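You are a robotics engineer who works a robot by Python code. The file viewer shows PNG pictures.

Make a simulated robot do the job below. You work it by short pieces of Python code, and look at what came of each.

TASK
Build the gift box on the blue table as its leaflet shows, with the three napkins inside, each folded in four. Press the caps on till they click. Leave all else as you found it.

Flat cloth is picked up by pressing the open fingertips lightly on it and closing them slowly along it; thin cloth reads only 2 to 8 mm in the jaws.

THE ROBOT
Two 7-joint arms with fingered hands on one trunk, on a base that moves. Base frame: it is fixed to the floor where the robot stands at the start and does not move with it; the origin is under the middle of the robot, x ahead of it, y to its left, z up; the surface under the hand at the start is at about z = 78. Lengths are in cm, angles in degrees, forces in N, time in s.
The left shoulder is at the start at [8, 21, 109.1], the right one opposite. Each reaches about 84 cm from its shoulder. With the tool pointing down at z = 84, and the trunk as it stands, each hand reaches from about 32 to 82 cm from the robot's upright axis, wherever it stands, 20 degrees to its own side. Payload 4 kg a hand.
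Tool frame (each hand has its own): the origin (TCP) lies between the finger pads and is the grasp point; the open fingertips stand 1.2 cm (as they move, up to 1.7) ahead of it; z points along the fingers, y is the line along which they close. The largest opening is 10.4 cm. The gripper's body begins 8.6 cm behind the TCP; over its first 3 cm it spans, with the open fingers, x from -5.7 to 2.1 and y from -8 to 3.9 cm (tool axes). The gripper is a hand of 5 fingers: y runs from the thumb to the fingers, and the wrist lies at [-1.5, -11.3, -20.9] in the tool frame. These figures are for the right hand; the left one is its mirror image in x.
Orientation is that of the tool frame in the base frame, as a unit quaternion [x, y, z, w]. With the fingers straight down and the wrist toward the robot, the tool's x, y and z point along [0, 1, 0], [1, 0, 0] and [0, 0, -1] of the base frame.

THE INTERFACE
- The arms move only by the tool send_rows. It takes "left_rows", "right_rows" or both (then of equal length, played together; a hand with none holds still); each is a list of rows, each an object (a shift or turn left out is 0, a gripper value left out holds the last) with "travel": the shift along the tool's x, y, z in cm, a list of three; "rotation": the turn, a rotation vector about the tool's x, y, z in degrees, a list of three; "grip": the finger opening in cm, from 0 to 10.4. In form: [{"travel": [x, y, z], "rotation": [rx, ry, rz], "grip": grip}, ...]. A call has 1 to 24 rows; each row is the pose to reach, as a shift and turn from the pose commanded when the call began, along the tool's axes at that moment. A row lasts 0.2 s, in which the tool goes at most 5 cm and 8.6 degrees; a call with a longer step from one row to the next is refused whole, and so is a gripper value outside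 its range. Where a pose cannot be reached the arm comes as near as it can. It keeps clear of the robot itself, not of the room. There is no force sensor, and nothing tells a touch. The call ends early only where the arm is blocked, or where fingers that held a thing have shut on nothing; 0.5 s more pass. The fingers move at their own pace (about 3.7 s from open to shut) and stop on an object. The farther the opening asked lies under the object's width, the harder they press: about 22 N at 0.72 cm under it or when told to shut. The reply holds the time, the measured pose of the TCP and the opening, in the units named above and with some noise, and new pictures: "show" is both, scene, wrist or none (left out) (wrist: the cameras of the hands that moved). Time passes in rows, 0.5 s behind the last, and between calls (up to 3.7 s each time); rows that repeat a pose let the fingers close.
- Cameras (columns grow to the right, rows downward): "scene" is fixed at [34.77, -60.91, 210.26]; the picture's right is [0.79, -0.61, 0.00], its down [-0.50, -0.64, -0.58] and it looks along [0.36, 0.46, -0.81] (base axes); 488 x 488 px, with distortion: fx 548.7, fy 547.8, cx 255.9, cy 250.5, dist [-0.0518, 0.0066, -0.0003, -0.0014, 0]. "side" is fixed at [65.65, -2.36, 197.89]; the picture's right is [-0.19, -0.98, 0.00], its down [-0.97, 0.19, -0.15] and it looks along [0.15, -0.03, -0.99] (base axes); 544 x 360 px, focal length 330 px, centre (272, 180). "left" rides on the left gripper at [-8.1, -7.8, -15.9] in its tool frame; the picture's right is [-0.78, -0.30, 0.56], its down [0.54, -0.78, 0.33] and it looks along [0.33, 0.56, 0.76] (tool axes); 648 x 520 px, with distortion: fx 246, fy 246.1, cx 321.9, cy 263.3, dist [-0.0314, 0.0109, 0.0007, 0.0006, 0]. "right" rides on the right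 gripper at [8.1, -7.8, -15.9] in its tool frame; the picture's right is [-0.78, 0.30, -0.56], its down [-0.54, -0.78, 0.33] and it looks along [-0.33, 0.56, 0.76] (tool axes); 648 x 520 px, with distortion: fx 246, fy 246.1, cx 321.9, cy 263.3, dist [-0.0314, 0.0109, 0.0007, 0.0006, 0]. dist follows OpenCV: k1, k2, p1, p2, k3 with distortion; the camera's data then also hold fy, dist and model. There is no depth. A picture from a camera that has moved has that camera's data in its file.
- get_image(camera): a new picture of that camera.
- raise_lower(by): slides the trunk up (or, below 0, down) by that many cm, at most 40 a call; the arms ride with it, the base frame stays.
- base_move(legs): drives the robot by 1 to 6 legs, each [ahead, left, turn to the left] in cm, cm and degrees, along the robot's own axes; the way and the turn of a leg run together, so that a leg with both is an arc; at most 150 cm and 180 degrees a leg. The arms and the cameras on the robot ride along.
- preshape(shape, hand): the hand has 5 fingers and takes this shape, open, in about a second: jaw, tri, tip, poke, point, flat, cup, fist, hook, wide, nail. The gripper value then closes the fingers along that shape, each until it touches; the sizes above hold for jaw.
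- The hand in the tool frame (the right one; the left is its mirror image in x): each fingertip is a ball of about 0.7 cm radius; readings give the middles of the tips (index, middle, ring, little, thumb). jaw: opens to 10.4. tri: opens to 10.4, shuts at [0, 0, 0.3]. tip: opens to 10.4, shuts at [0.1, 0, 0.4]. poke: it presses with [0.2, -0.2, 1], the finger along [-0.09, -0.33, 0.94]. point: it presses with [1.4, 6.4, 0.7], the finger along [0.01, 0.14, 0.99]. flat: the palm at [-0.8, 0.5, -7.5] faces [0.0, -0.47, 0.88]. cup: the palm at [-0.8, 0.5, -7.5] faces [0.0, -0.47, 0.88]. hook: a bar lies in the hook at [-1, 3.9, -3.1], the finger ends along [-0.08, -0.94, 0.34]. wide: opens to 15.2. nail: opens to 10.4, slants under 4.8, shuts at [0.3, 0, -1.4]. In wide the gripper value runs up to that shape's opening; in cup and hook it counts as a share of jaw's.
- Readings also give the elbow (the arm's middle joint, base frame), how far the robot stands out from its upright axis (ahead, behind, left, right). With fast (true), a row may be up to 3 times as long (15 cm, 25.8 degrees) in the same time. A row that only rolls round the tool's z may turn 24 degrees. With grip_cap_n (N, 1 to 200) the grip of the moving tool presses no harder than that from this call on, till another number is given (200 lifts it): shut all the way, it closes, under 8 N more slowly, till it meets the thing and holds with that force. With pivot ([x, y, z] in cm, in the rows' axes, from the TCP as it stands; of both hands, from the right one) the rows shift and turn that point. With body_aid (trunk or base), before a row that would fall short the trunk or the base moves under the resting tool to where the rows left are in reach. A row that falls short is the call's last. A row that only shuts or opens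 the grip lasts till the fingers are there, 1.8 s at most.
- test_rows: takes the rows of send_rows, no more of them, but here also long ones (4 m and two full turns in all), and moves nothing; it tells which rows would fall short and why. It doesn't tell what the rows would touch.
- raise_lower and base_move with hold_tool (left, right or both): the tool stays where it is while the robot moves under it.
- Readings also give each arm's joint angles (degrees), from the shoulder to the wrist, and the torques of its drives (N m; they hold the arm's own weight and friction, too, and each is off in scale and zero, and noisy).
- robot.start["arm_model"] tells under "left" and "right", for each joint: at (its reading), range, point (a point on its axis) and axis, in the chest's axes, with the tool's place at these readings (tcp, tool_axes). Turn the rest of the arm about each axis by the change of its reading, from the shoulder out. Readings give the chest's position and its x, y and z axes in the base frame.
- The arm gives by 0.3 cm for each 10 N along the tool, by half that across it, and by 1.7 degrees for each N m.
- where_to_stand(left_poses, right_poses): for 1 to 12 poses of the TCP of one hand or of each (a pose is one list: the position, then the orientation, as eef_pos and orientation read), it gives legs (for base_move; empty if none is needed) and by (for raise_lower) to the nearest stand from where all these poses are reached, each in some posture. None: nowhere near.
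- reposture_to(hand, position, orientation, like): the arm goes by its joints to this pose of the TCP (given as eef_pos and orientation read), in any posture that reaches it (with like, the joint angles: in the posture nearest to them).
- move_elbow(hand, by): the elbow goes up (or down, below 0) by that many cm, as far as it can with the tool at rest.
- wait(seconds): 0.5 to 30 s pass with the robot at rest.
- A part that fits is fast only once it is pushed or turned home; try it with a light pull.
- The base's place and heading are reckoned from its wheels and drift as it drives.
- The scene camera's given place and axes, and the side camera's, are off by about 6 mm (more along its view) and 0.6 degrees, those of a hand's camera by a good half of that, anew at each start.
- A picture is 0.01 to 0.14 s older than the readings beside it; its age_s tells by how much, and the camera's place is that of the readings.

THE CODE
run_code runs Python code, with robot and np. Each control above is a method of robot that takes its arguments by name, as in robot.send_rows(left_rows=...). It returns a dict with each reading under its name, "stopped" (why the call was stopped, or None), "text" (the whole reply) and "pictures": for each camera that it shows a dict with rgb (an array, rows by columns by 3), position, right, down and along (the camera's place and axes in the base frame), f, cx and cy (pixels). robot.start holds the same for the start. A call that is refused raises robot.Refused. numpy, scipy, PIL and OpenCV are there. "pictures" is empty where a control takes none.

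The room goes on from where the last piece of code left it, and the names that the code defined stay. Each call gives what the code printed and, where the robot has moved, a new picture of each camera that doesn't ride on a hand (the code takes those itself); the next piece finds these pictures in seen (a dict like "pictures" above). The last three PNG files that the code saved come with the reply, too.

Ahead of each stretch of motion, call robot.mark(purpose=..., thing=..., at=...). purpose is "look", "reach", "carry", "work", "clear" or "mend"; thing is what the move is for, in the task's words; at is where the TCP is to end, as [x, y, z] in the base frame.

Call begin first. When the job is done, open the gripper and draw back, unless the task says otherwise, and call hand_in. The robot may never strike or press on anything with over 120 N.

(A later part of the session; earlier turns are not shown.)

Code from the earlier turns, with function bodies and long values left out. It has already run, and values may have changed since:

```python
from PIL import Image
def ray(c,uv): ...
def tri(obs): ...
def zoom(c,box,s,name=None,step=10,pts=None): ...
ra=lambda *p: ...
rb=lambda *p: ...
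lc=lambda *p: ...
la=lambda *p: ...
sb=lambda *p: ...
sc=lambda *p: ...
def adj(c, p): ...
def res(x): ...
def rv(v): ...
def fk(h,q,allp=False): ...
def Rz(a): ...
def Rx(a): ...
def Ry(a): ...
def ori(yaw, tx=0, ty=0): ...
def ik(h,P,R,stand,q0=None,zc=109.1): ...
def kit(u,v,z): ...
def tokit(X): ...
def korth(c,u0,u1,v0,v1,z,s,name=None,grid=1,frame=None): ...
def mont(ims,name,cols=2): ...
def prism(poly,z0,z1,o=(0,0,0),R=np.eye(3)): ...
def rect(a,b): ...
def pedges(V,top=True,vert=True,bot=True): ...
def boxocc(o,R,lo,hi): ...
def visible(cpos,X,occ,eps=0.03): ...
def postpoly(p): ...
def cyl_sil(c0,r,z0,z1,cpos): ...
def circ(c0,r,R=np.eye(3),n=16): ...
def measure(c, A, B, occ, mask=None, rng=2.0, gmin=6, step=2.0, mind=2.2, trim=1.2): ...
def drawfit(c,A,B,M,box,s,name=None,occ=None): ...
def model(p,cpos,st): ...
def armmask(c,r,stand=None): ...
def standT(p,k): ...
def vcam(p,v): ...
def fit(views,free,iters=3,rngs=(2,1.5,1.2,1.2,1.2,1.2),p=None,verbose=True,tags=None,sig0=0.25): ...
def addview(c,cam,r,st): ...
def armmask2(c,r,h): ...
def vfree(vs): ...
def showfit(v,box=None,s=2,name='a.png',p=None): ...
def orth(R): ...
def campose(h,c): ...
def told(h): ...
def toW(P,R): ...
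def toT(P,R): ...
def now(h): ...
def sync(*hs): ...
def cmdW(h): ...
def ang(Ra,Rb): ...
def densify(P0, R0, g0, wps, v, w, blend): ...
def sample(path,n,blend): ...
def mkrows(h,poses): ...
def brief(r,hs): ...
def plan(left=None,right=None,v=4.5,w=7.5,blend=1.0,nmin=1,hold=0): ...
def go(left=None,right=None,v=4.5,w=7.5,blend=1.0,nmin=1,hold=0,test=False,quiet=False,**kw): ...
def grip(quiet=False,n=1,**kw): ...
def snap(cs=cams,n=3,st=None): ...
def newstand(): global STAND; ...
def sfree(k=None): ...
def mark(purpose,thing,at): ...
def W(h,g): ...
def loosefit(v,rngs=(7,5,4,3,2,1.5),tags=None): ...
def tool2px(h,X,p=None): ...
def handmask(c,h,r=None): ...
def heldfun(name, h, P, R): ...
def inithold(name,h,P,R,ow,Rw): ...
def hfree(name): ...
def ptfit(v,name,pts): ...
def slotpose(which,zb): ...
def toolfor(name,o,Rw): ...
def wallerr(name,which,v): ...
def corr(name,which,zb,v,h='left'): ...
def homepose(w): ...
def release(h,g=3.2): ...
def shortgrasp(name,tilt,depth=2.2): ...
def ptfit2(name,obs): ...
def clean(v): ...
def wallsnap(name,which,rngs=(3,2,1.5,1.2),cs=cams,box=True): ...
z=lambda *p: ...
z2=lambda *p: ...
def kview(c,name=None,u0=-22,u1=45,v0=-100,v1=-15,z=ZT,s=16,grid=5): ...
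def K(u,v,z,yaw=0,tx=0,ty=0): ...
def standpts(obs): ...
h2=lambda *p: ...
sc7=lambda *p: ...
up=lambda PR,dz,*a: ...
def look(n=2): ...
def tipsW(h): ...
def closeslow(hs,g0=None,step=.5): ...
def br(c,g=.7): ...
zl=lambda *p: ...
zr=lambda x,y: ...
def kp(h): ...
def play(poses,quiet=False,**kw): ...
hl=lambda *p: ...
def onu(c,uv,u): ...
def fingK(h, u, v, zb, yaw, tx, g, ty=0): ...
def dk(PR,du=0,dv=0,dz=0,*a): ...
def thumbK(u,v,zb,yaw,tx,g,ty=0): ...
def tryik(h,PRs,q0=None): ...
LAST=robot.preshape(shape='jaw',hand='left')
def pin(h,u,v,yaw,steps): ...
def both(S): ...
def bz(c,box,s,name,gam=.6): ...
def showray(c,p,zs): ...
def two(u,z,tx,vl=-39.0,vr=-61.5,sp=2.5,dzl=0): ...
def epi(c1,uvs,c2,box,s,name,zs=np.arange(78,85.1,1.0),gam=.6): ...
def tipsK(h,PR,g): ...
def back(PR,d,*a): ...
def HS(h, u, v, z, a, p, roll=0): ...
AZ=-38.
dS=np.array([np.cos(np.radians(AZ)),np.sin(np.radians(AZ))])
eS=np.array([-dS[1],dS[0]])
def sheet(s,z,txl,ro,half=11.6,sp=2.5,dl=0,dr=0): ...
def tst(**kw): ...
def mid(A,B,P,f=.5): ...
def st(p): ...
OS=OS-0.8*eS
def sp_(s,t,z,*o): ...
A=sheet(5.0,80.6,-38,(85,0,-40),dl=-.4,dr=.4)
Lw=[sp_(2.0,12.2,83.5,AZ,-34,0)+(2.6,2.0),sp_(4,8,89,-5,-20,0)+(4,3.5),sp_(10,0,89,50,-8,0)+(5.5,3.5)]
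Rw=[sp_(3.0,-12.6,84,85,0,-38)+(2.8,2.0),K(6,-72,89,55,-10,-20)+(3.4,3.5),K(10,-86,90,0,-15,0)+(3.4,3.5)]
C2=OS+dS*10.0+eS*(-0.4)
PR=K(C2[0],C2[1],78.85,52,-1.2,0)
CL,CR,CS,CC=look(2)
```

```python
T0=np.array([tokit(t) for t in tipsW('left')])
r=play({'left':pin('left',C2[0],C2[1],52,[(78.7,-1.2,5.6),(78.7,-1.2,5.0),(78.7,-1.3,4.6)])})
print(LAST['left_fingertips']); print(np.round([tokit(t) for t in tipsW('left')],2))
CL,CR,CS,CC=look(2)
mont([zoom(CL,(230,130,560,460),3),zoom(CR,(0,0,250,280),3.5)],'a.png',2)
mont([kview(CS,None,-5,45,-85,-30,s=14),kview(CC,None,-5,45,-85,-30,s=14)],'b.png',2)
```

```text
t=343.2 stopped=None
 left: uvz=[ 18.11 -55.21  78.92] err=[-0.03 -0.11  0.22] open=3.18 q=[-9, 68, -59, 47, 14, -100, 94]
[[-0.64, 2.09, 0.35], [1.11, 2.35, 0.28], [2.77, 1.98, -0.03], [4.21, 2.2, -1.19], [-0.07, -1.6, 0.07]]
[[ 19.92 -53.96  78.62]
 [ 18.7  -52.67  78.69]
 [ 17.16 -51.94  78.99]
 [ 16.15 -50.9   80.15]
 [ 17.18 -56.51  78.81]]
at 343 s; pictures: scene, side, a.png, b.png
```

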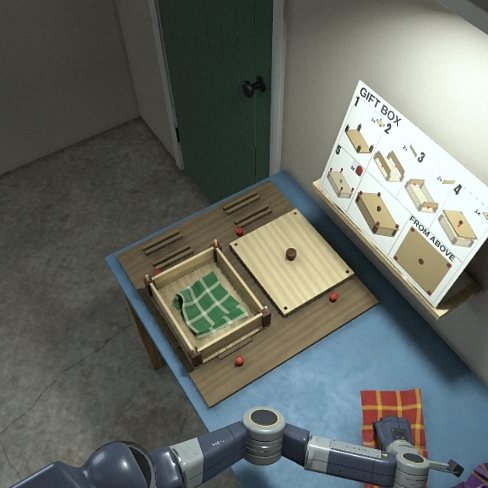

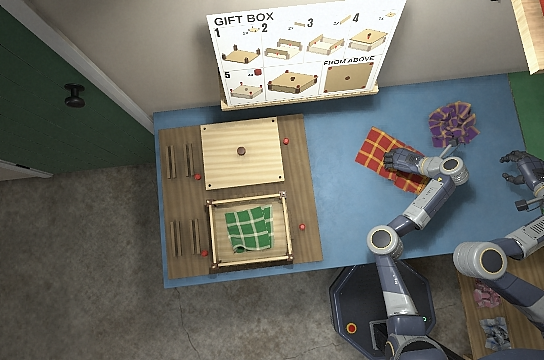

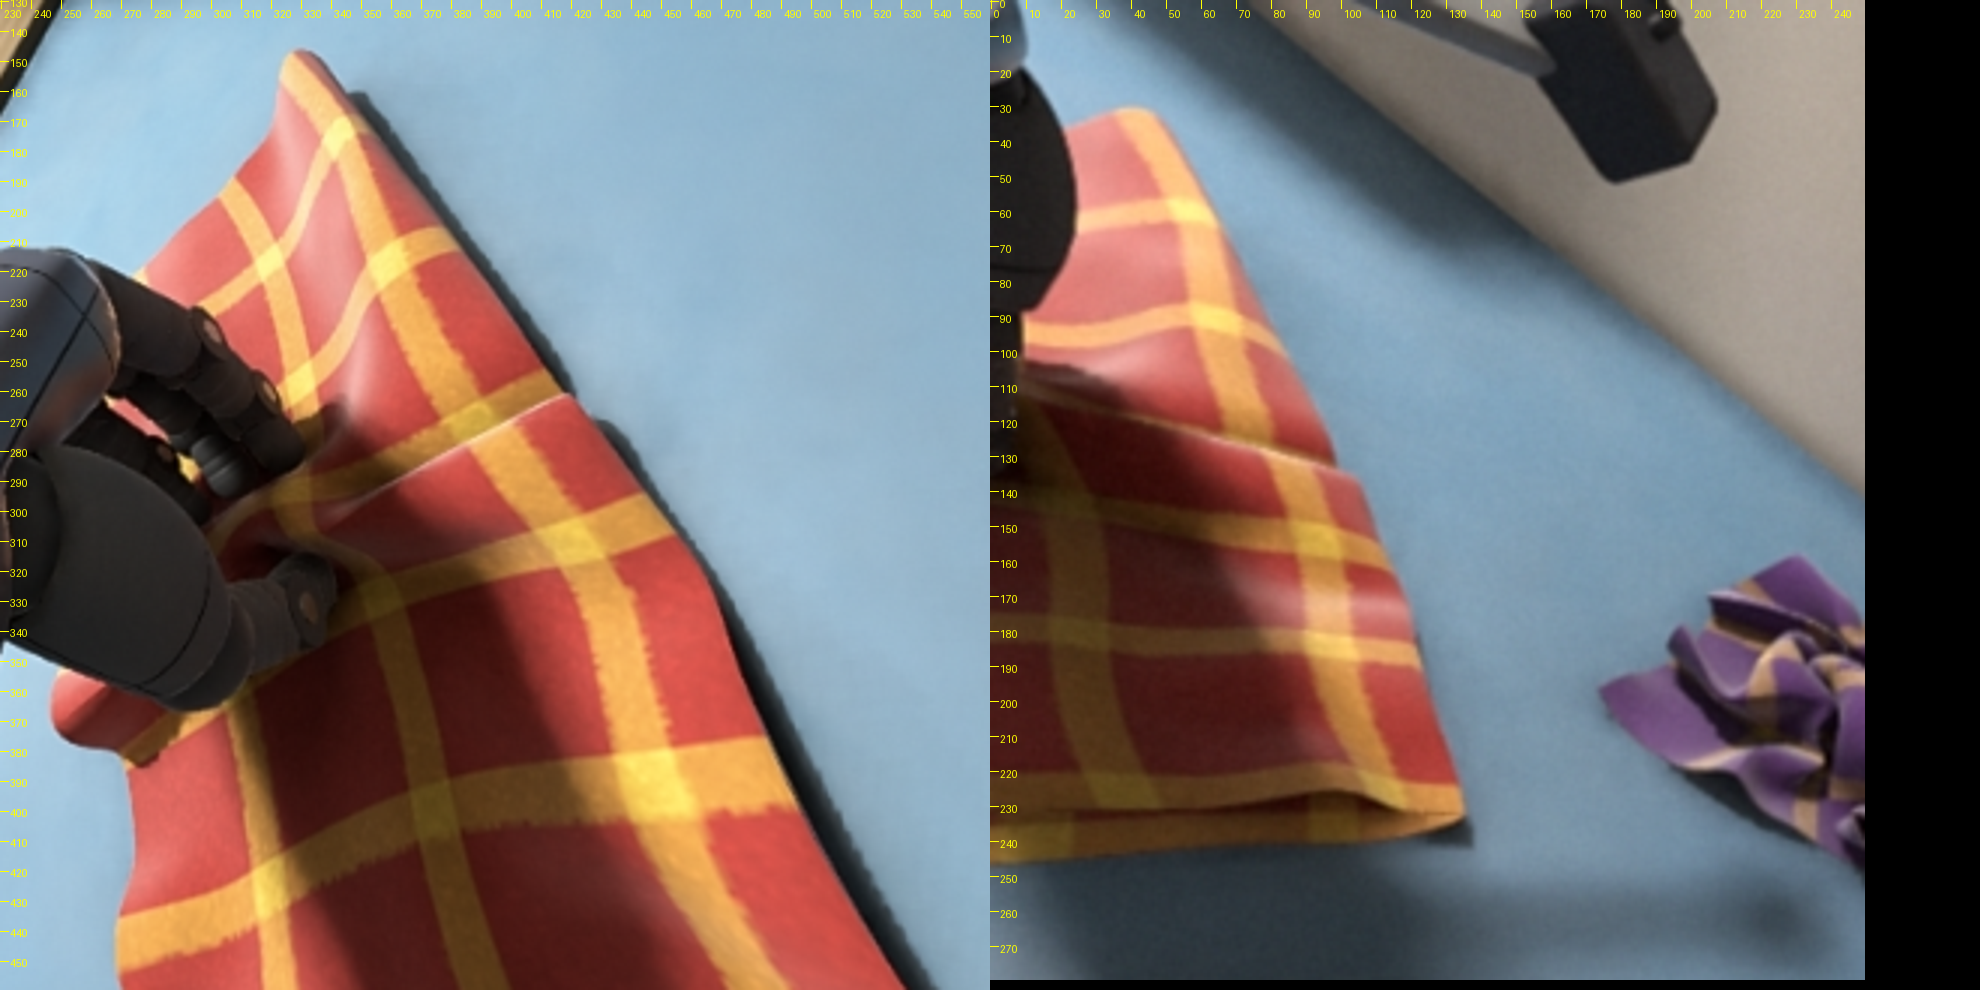

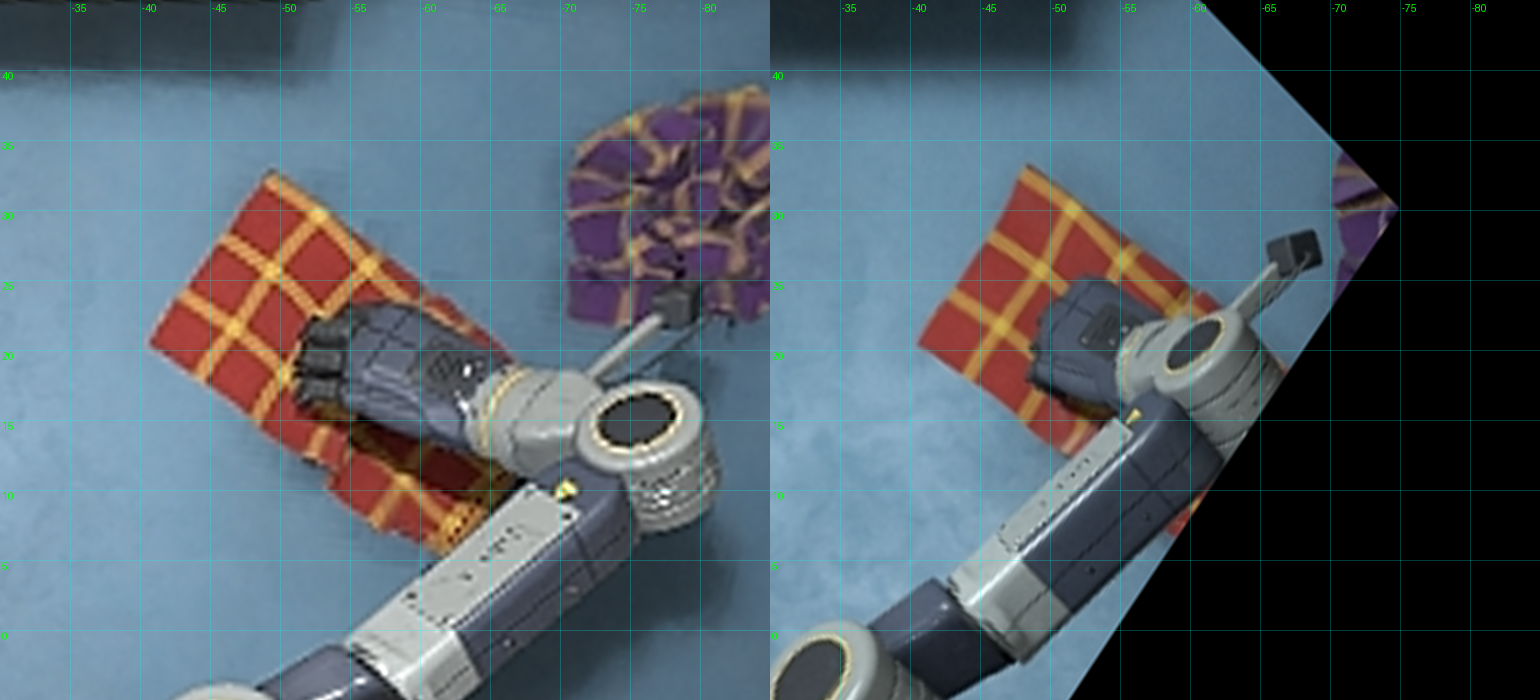

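```python
r=play({'left':pin('left',C2[0],C2[1],52,[(78.68,-1.8,3.9),(78.66,-2.2,3.2),(78.65,-2.5,2.5),(78.65,-2.5,1.8),(78.65,-2.5,1.1),(78.7,-2.5,0),(78.7,-2.5,0)])})
print(LAST['left_fingertips']); print(np.round([tokit(t) for t in tipsW('left')],2))
CL,CR,CS,CC=look(2)
mont([zoom(CL,(230,130,560,460),3),zoom(CR,(0,0,250,280),3.5)],'a.png',2)
mont([kview(CS,None,-5,45,-85,-30,s=14),kview(CC,None,-5,45,-85,-30,s=14)],'b.png',2)
```

```text
t=345.5 stopped=None
 left: uvz=[ 18.1  -55.27  78.9 ] err=[-0.04 -0.17  0.2 ] open=1.22 q=[-9, 68, -59, 47, 13, -100, 95]
[[-0.5, 1.27, 0.29], [1.01, 1.18, 0.19], [2.73, 0.92, 0.06], [4.3, 1.21, -1.19], [-0.09, -0.2, -0.13]]
[[ 19.29 -54.57  78.67]
 [ 18.05 -53.71  78.76]
 [ 16.53 -52.85  78.88]
 [ 15.44 -51.7   80.13]
 [ 18.04 -55.49  79.02]]
at 346 s; pictures: scene, side, a.png, b.png
```

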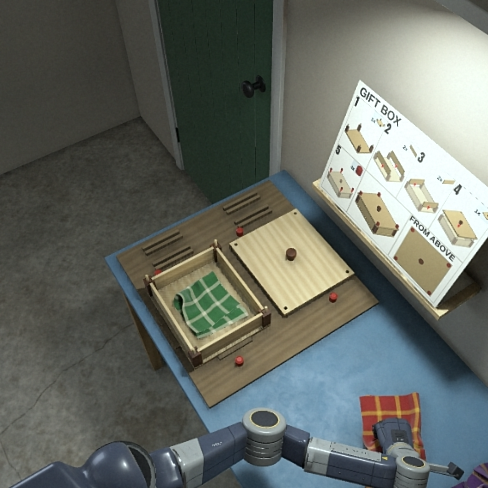

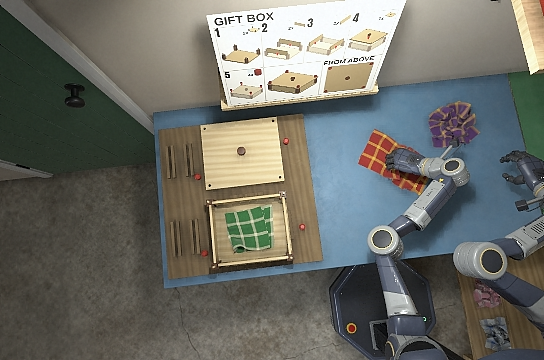

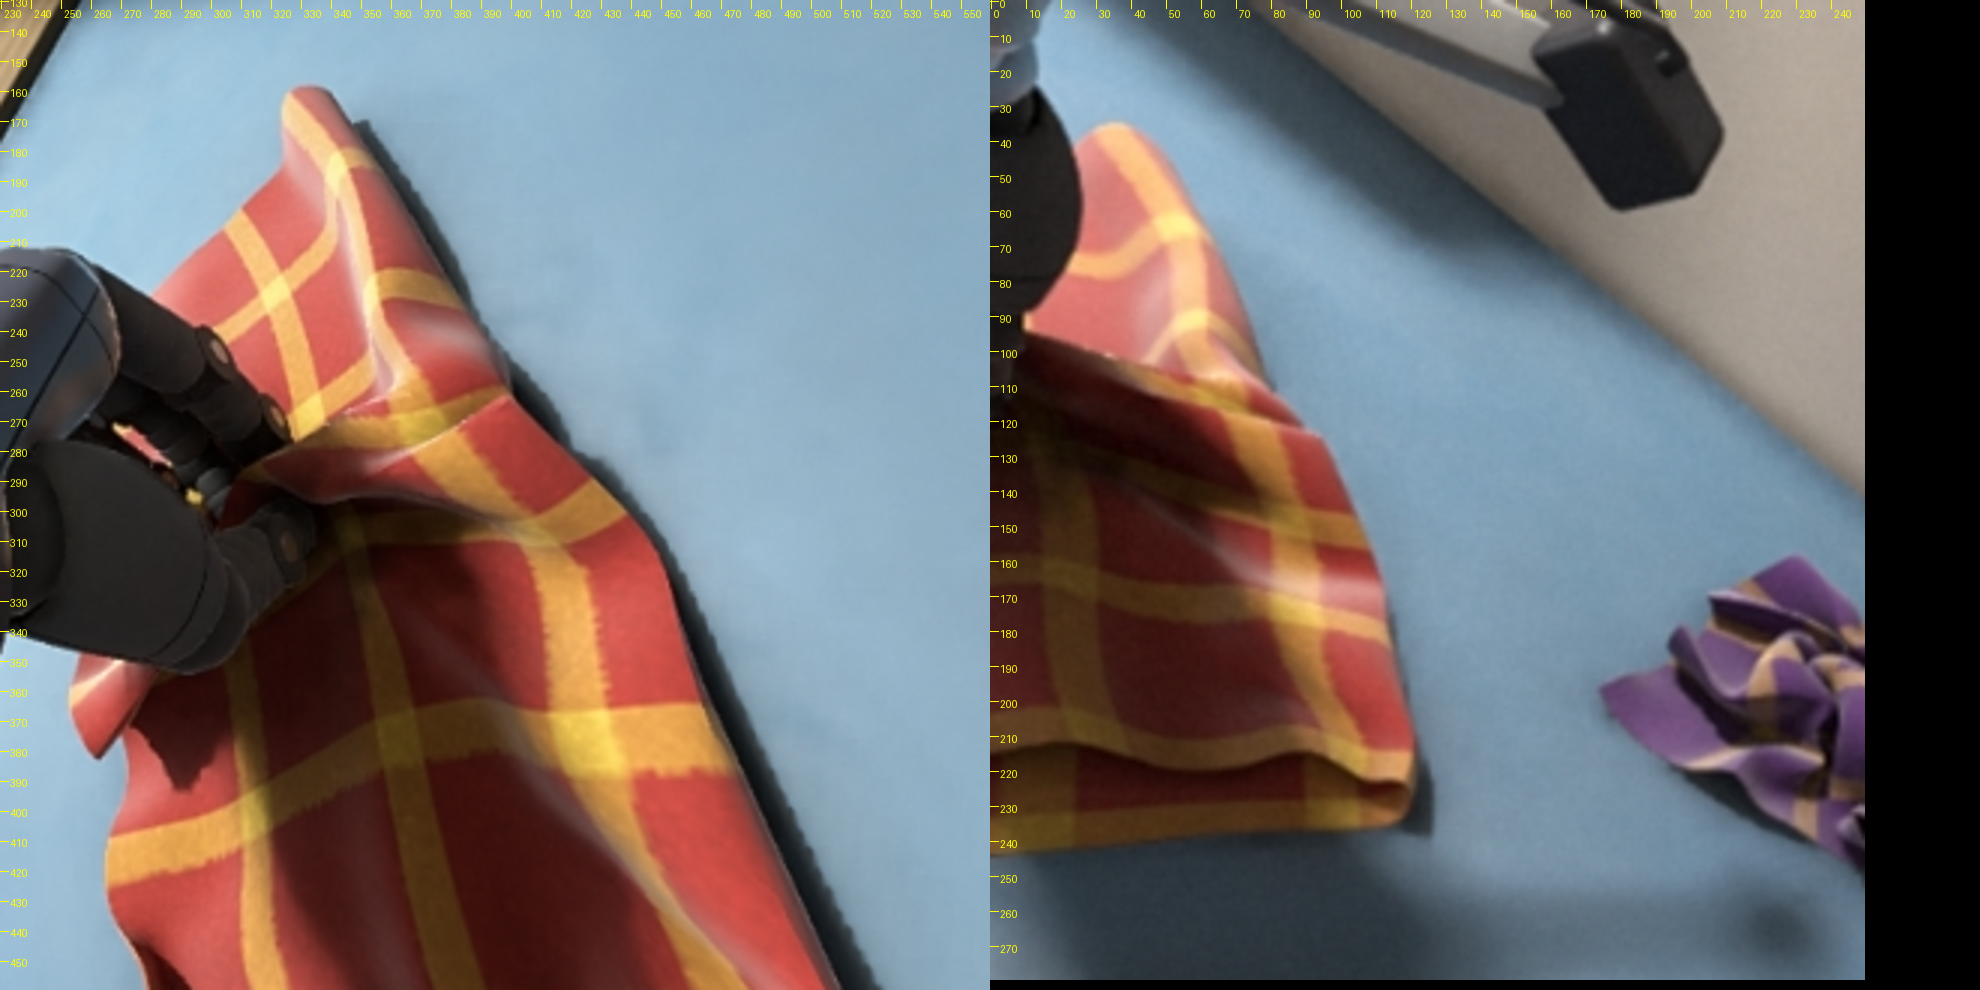

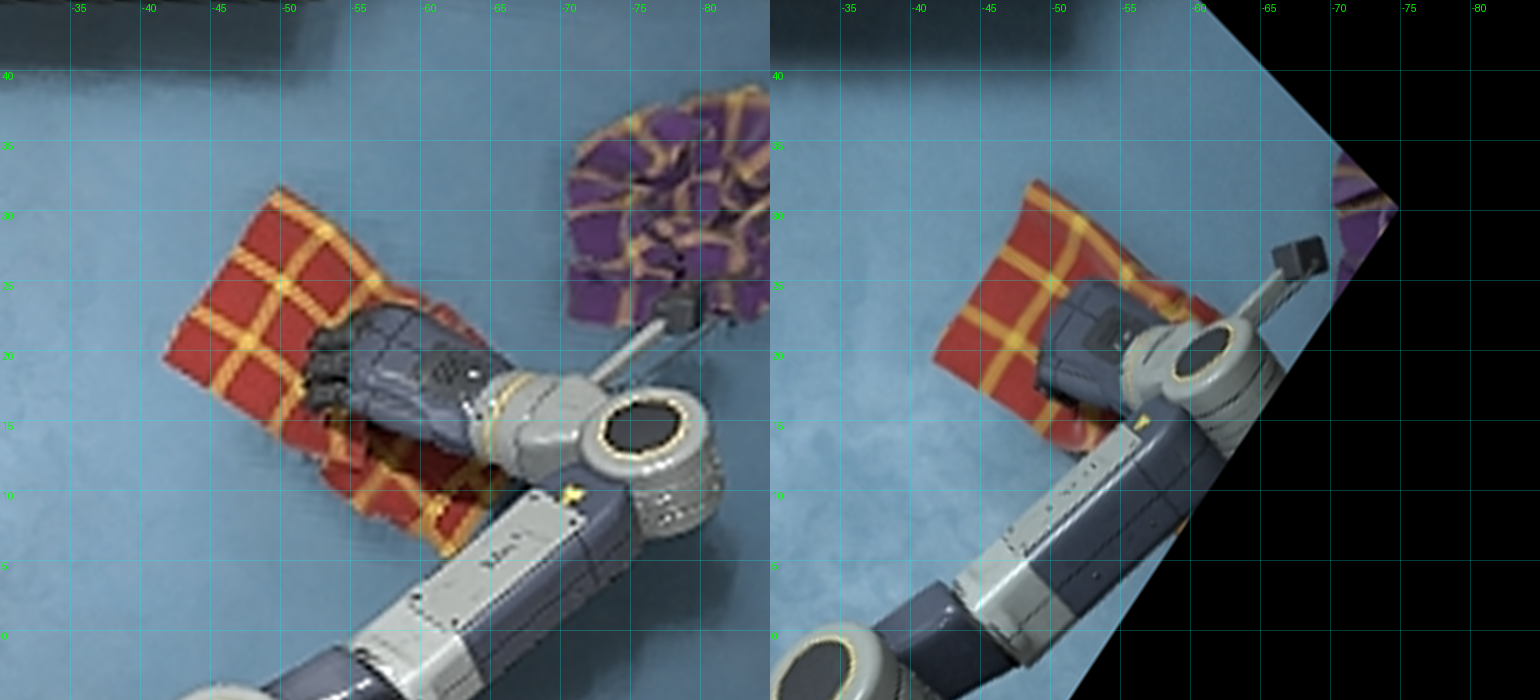

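```python
mark('work','red napkin, second fold',kit(C2[0],C2[1],82))
go(left=[K(C2[0],C2[1],82.2,52,-2.5,0)+(0,1.0)])
CL,CR,CS,CC=look(2)
mont([zoom(CL,(230,130,560,460),3),zoom(CR,(0,0,250,280),3.5)],'a.png',2)
mont([kview(CS,None,-5,45,-85,-30,s=14),kview(CC,None,-5,45,-85,-30,s=14)],'b.png',2)
```

```text
t=347.6 stopped=None
 left: uvz=[ 17.97 -55.14  82.1 ] err=[-0.17 -0.04 -0.1 ] open=0.85 q=[-9, 70, -58, 49, 14, -104, 93]
at 348 s; pictures: scene, side, a.png, b.png
```

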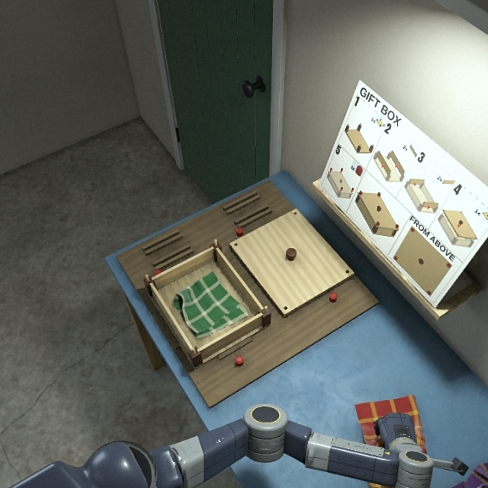

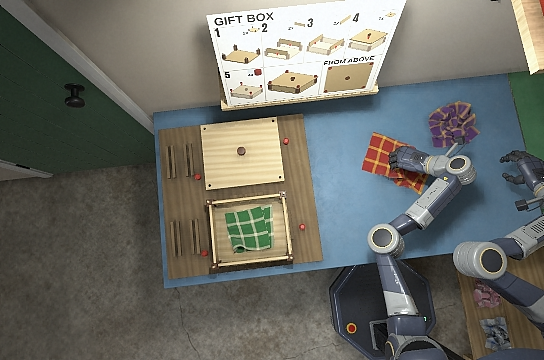

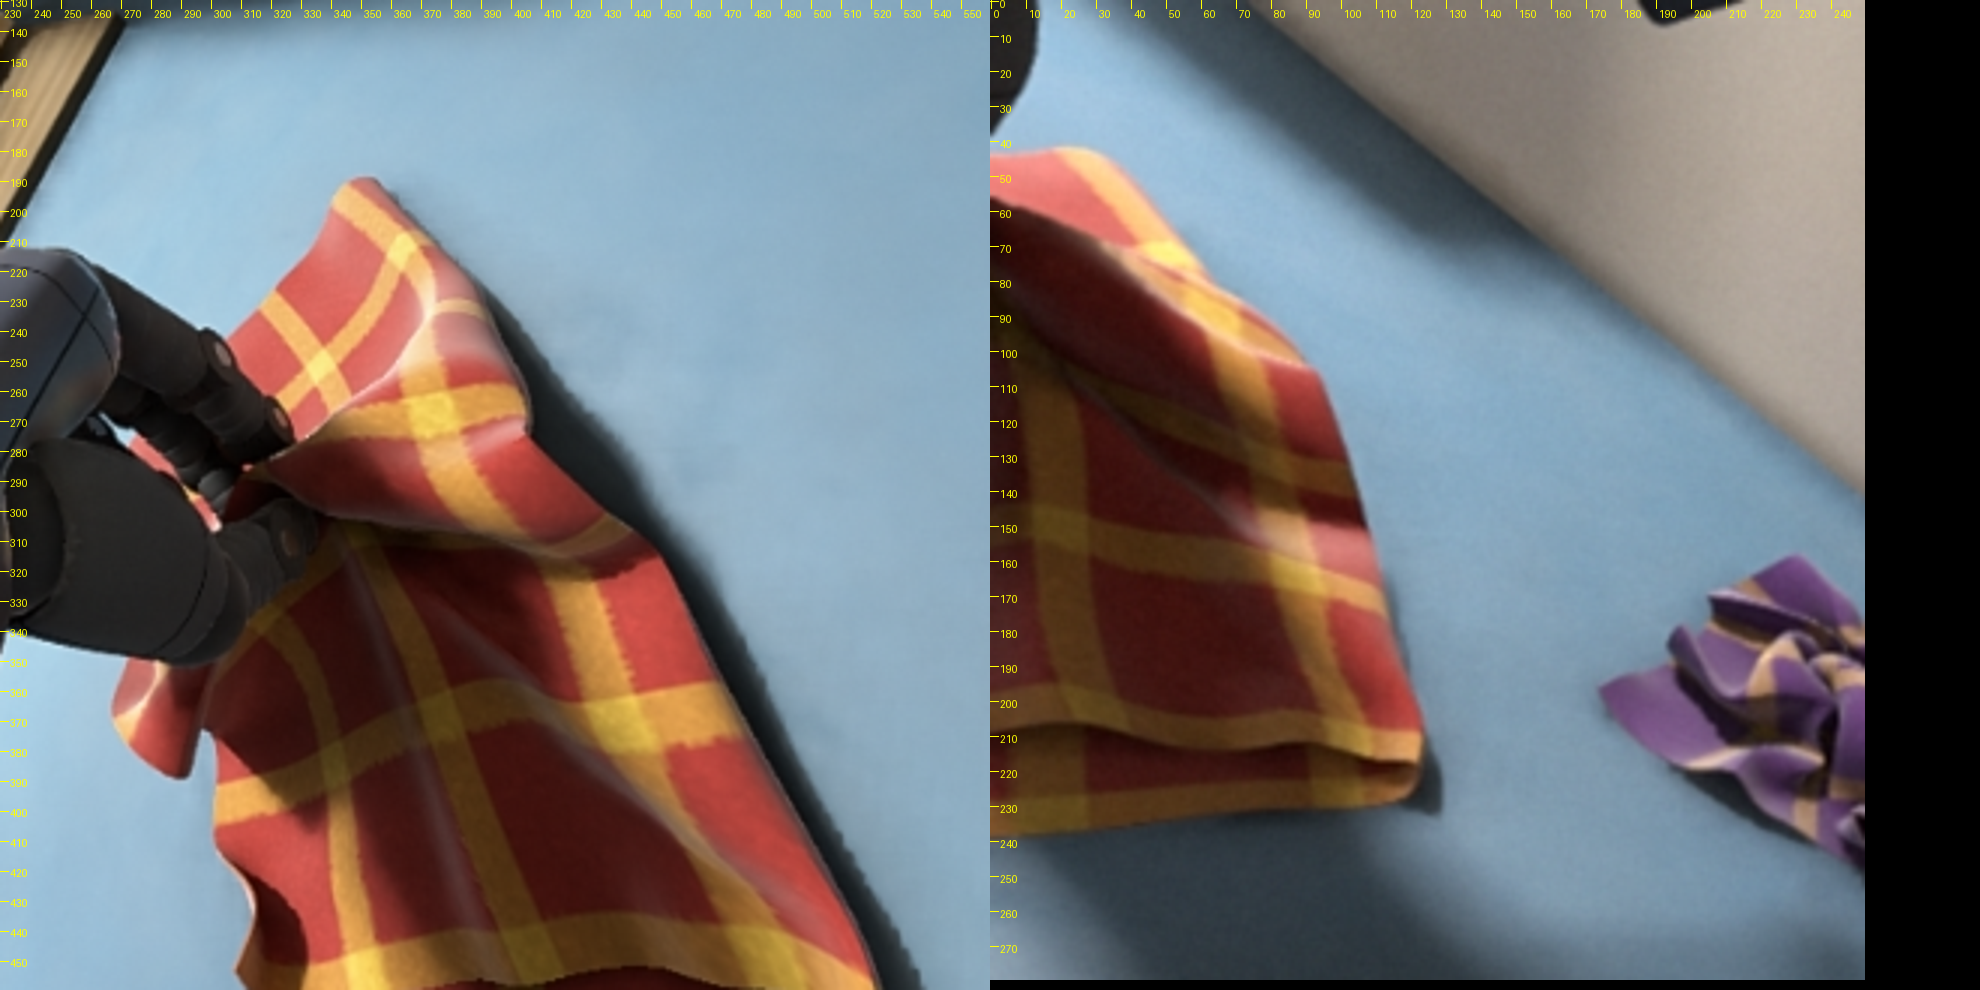

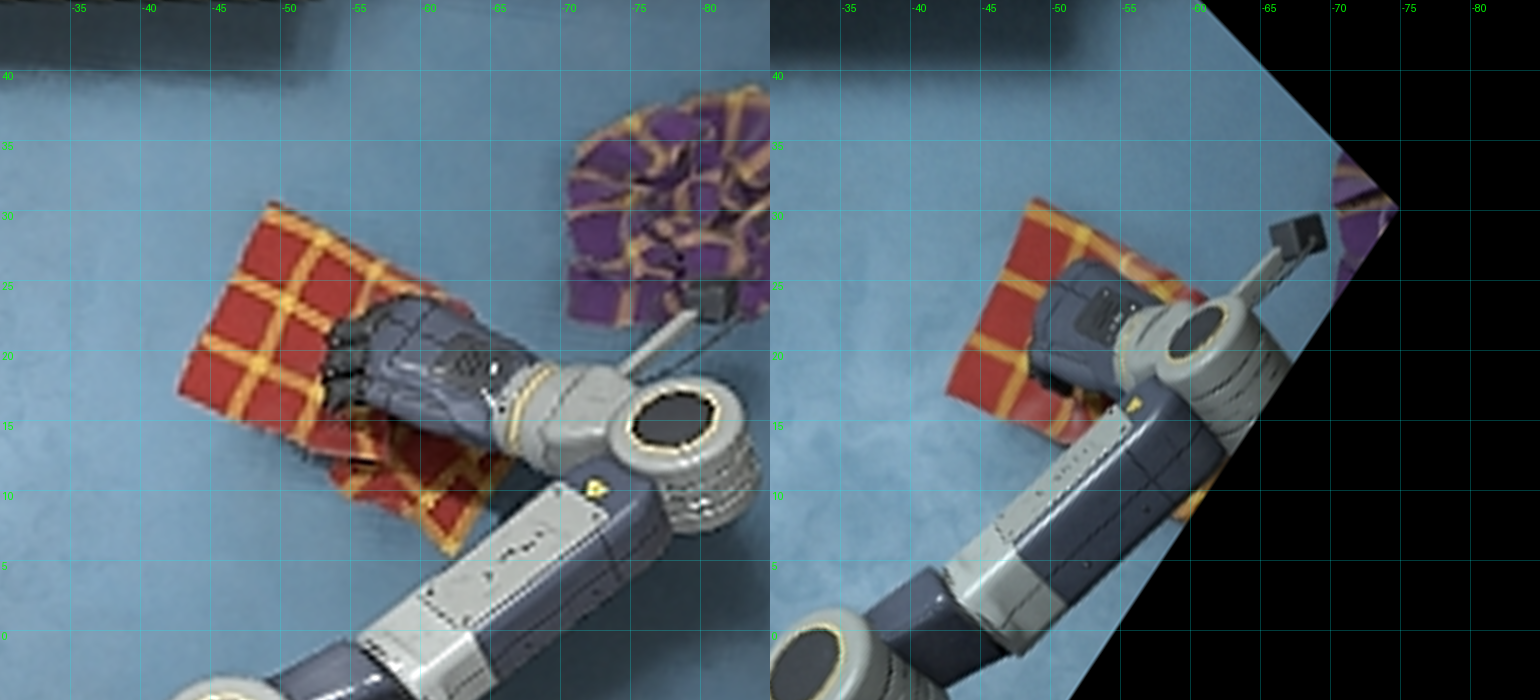

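```python
go(left=[K(C2[0]-1,C2[1]+.5,86.5,52,0,-3)+(0,1.2)])
CL,CR,CS,CC=look(2)
mont([zoom(CL,(230,130,560,460),3),zoom(CR,(0,0,250,280),3.5)],'a.png',2)
mont([kview(CS,None,-5,45,-85,-30,s=14),kview(CC,None,-5,45,-85,-30,s=14)],'b.png',2)
```

```text
t=348.8 stopped=None
 left: uvz=[ 17.04 -54.61  86.5 ] err=[-0.1  -0.01 -0.  ] open=0.85 q=[-5, 72, -54, 58, 15, -109, 91]
at 349 s; pictures: scene, side, a.png, b.png
```

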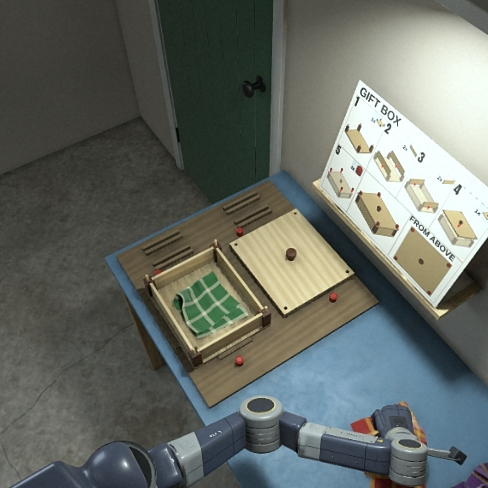

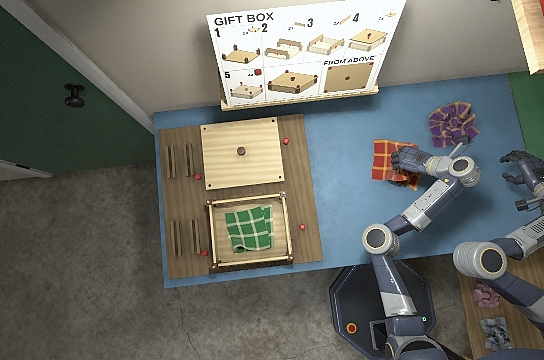

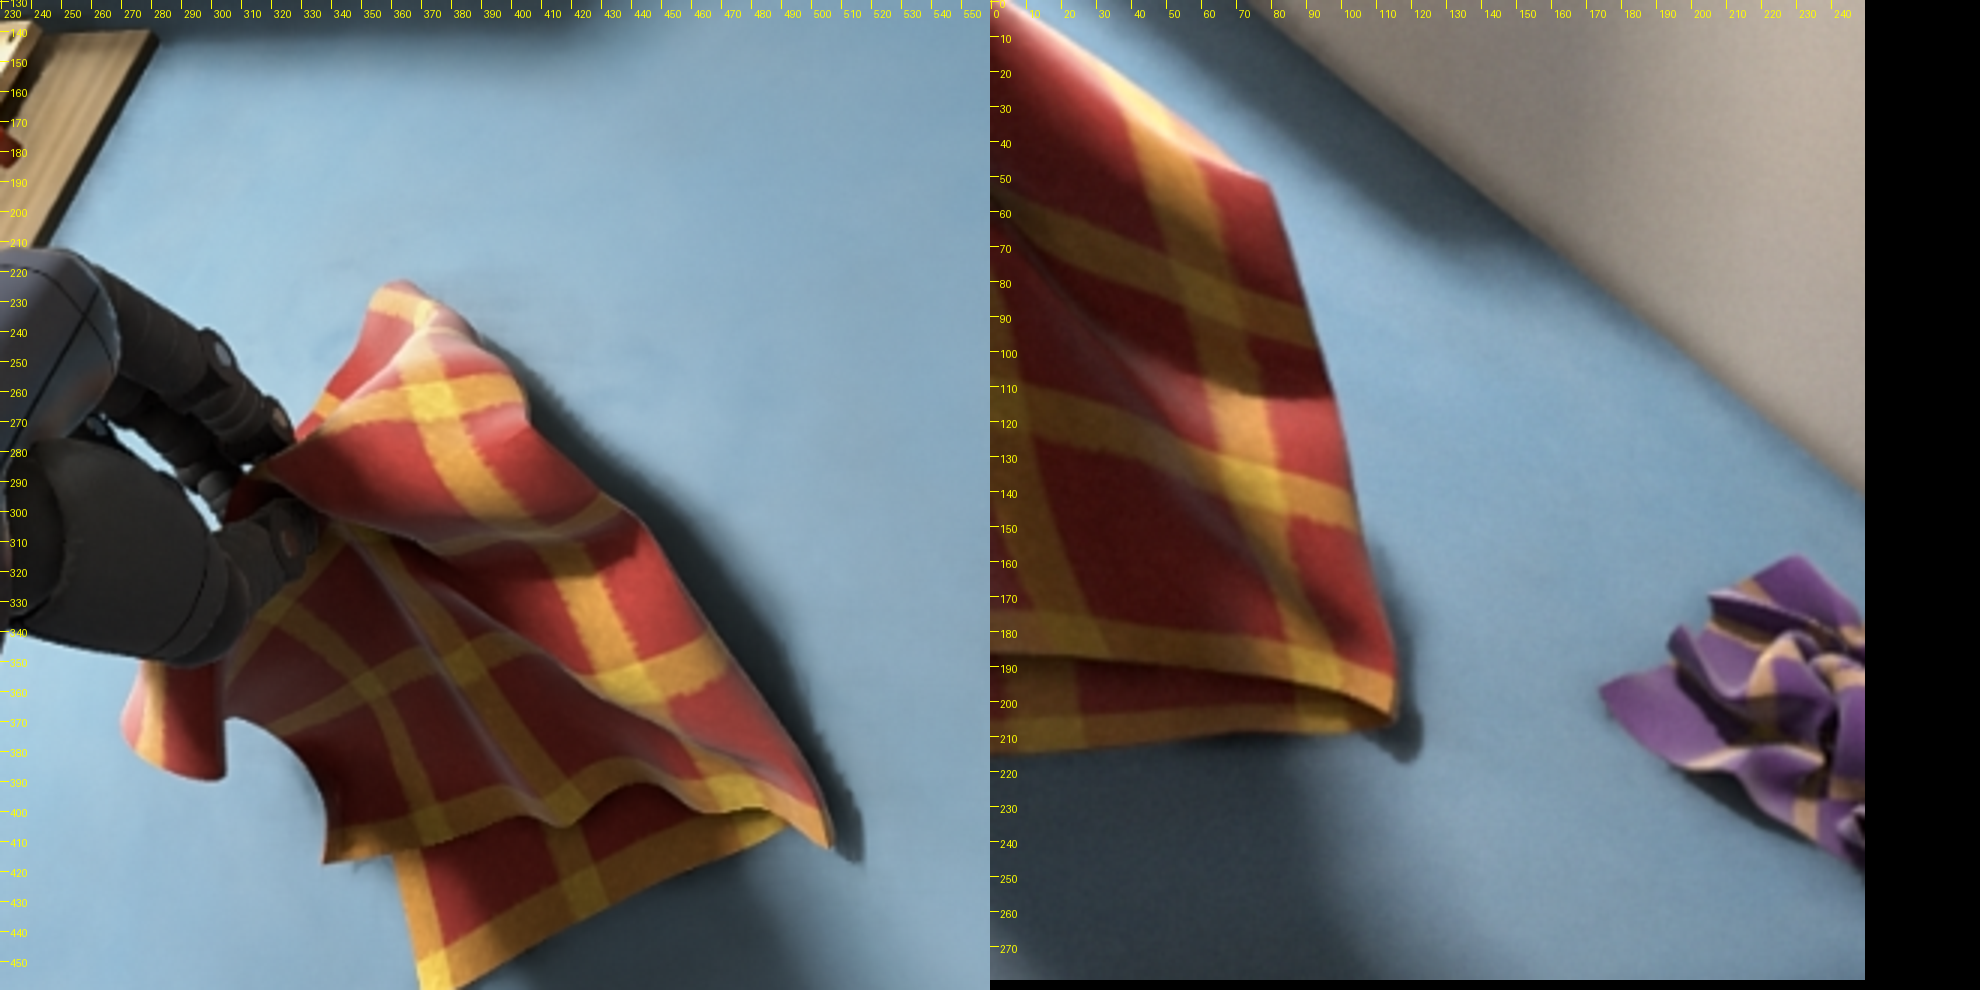

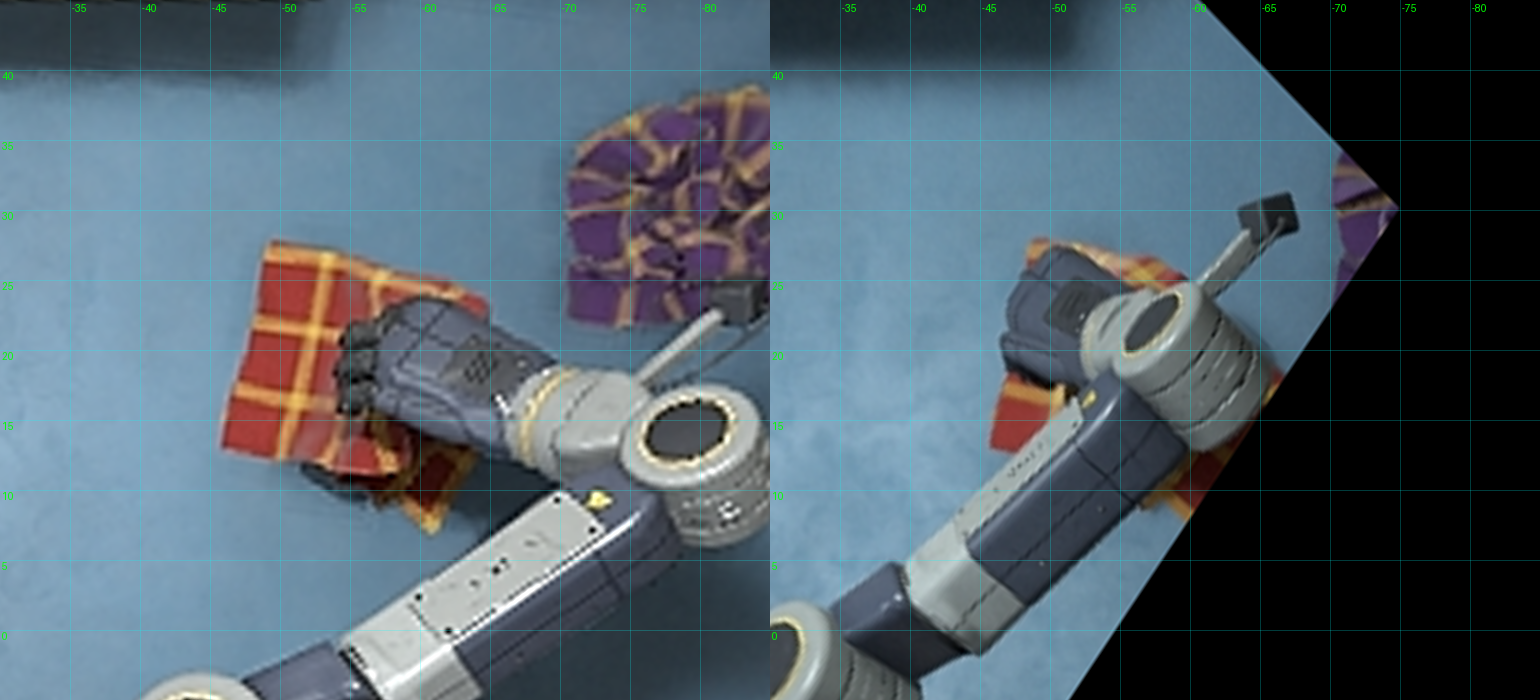

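```python
Lw=[K(14,-51,93,48,4,-8)+(0,1.8),K(8,-44,99.5,45,6,-10)+(0,2.5),K(2,-34,100.5,52,4,-8)+(0,2.5)]
tst(left=Lw)
mark('carry','red napkin into the box',kit(-0.5,6,84))
go(left=Lw)
CL,CR,CS,CC=look(2)
mont([Image.fromarray(CL['rgb']),Image.fromarray(CR['rgb'])],'a.png',2)
mont([zoom(CS,(200,150,420,290),4),zoom(CC,(130,230,380,450),3.5)],'b.png',2)
```

```text
['14 rows; every row is in reach']
t=352.7 stopped=None
 left: uvz=[  1.92 -33.99 100.53] err=[-0.08  0.01  0.03] open=0.85 q=[52, 99, -65, 108, 71, -113, 101]
at 353 s; pictures: scene, side, a.png, b.png
```

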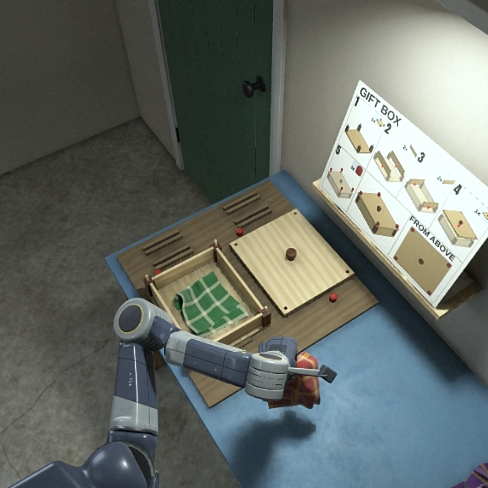

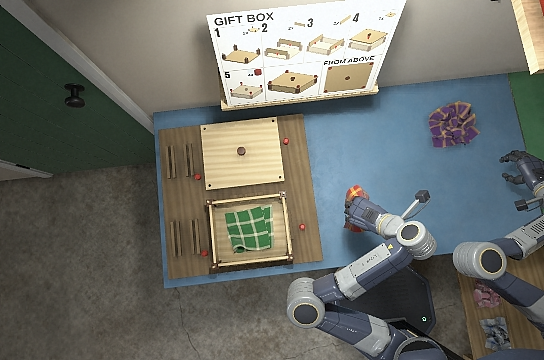

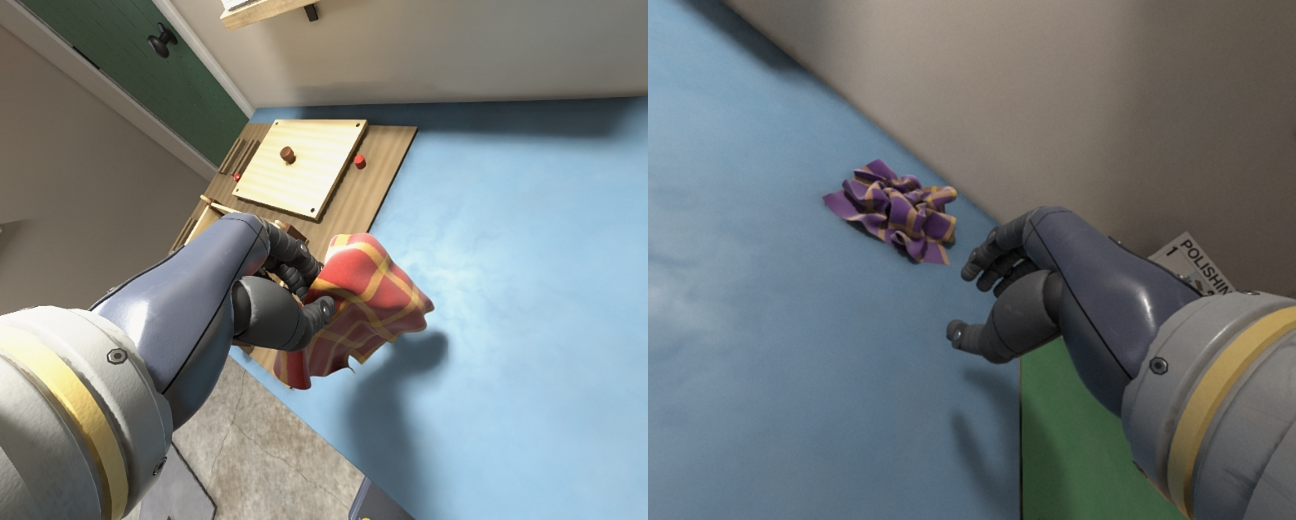

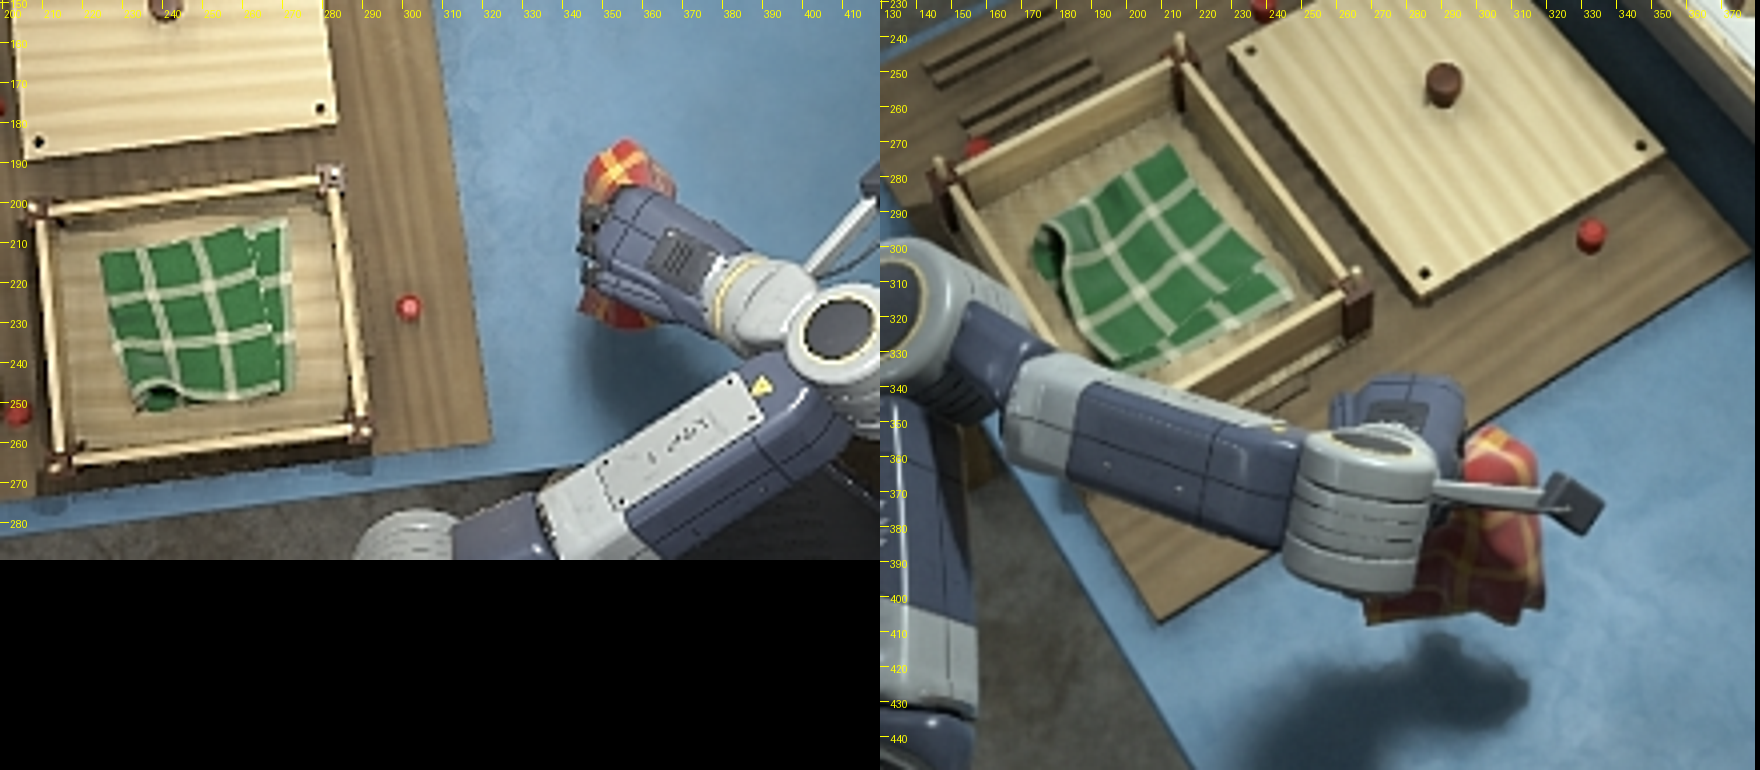

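```python
mont([zoom(CL,(255,215,455,405),5),zoom(CC,(255,340,335,420),11)],'a.png',2)
def T2(nm,*obs):
    X,e=tri(list(obs)); print(nm,np.round(tokit(X),1),e); return tokit(X)
T2('top spine',(CL,(352,236)),(CS,(356,185)),(CC,(304,352)))
T2('top spine',(CL,(352,236)),(CC,(304,352)))
```

```text
top spine [  7.9 -32.9 101.1] [0.62, 0.86, 1.21]
top spine [ 10.3 -29.2  92.9] [0.27, 0.27]
at 353 s; pictures: a.png
```

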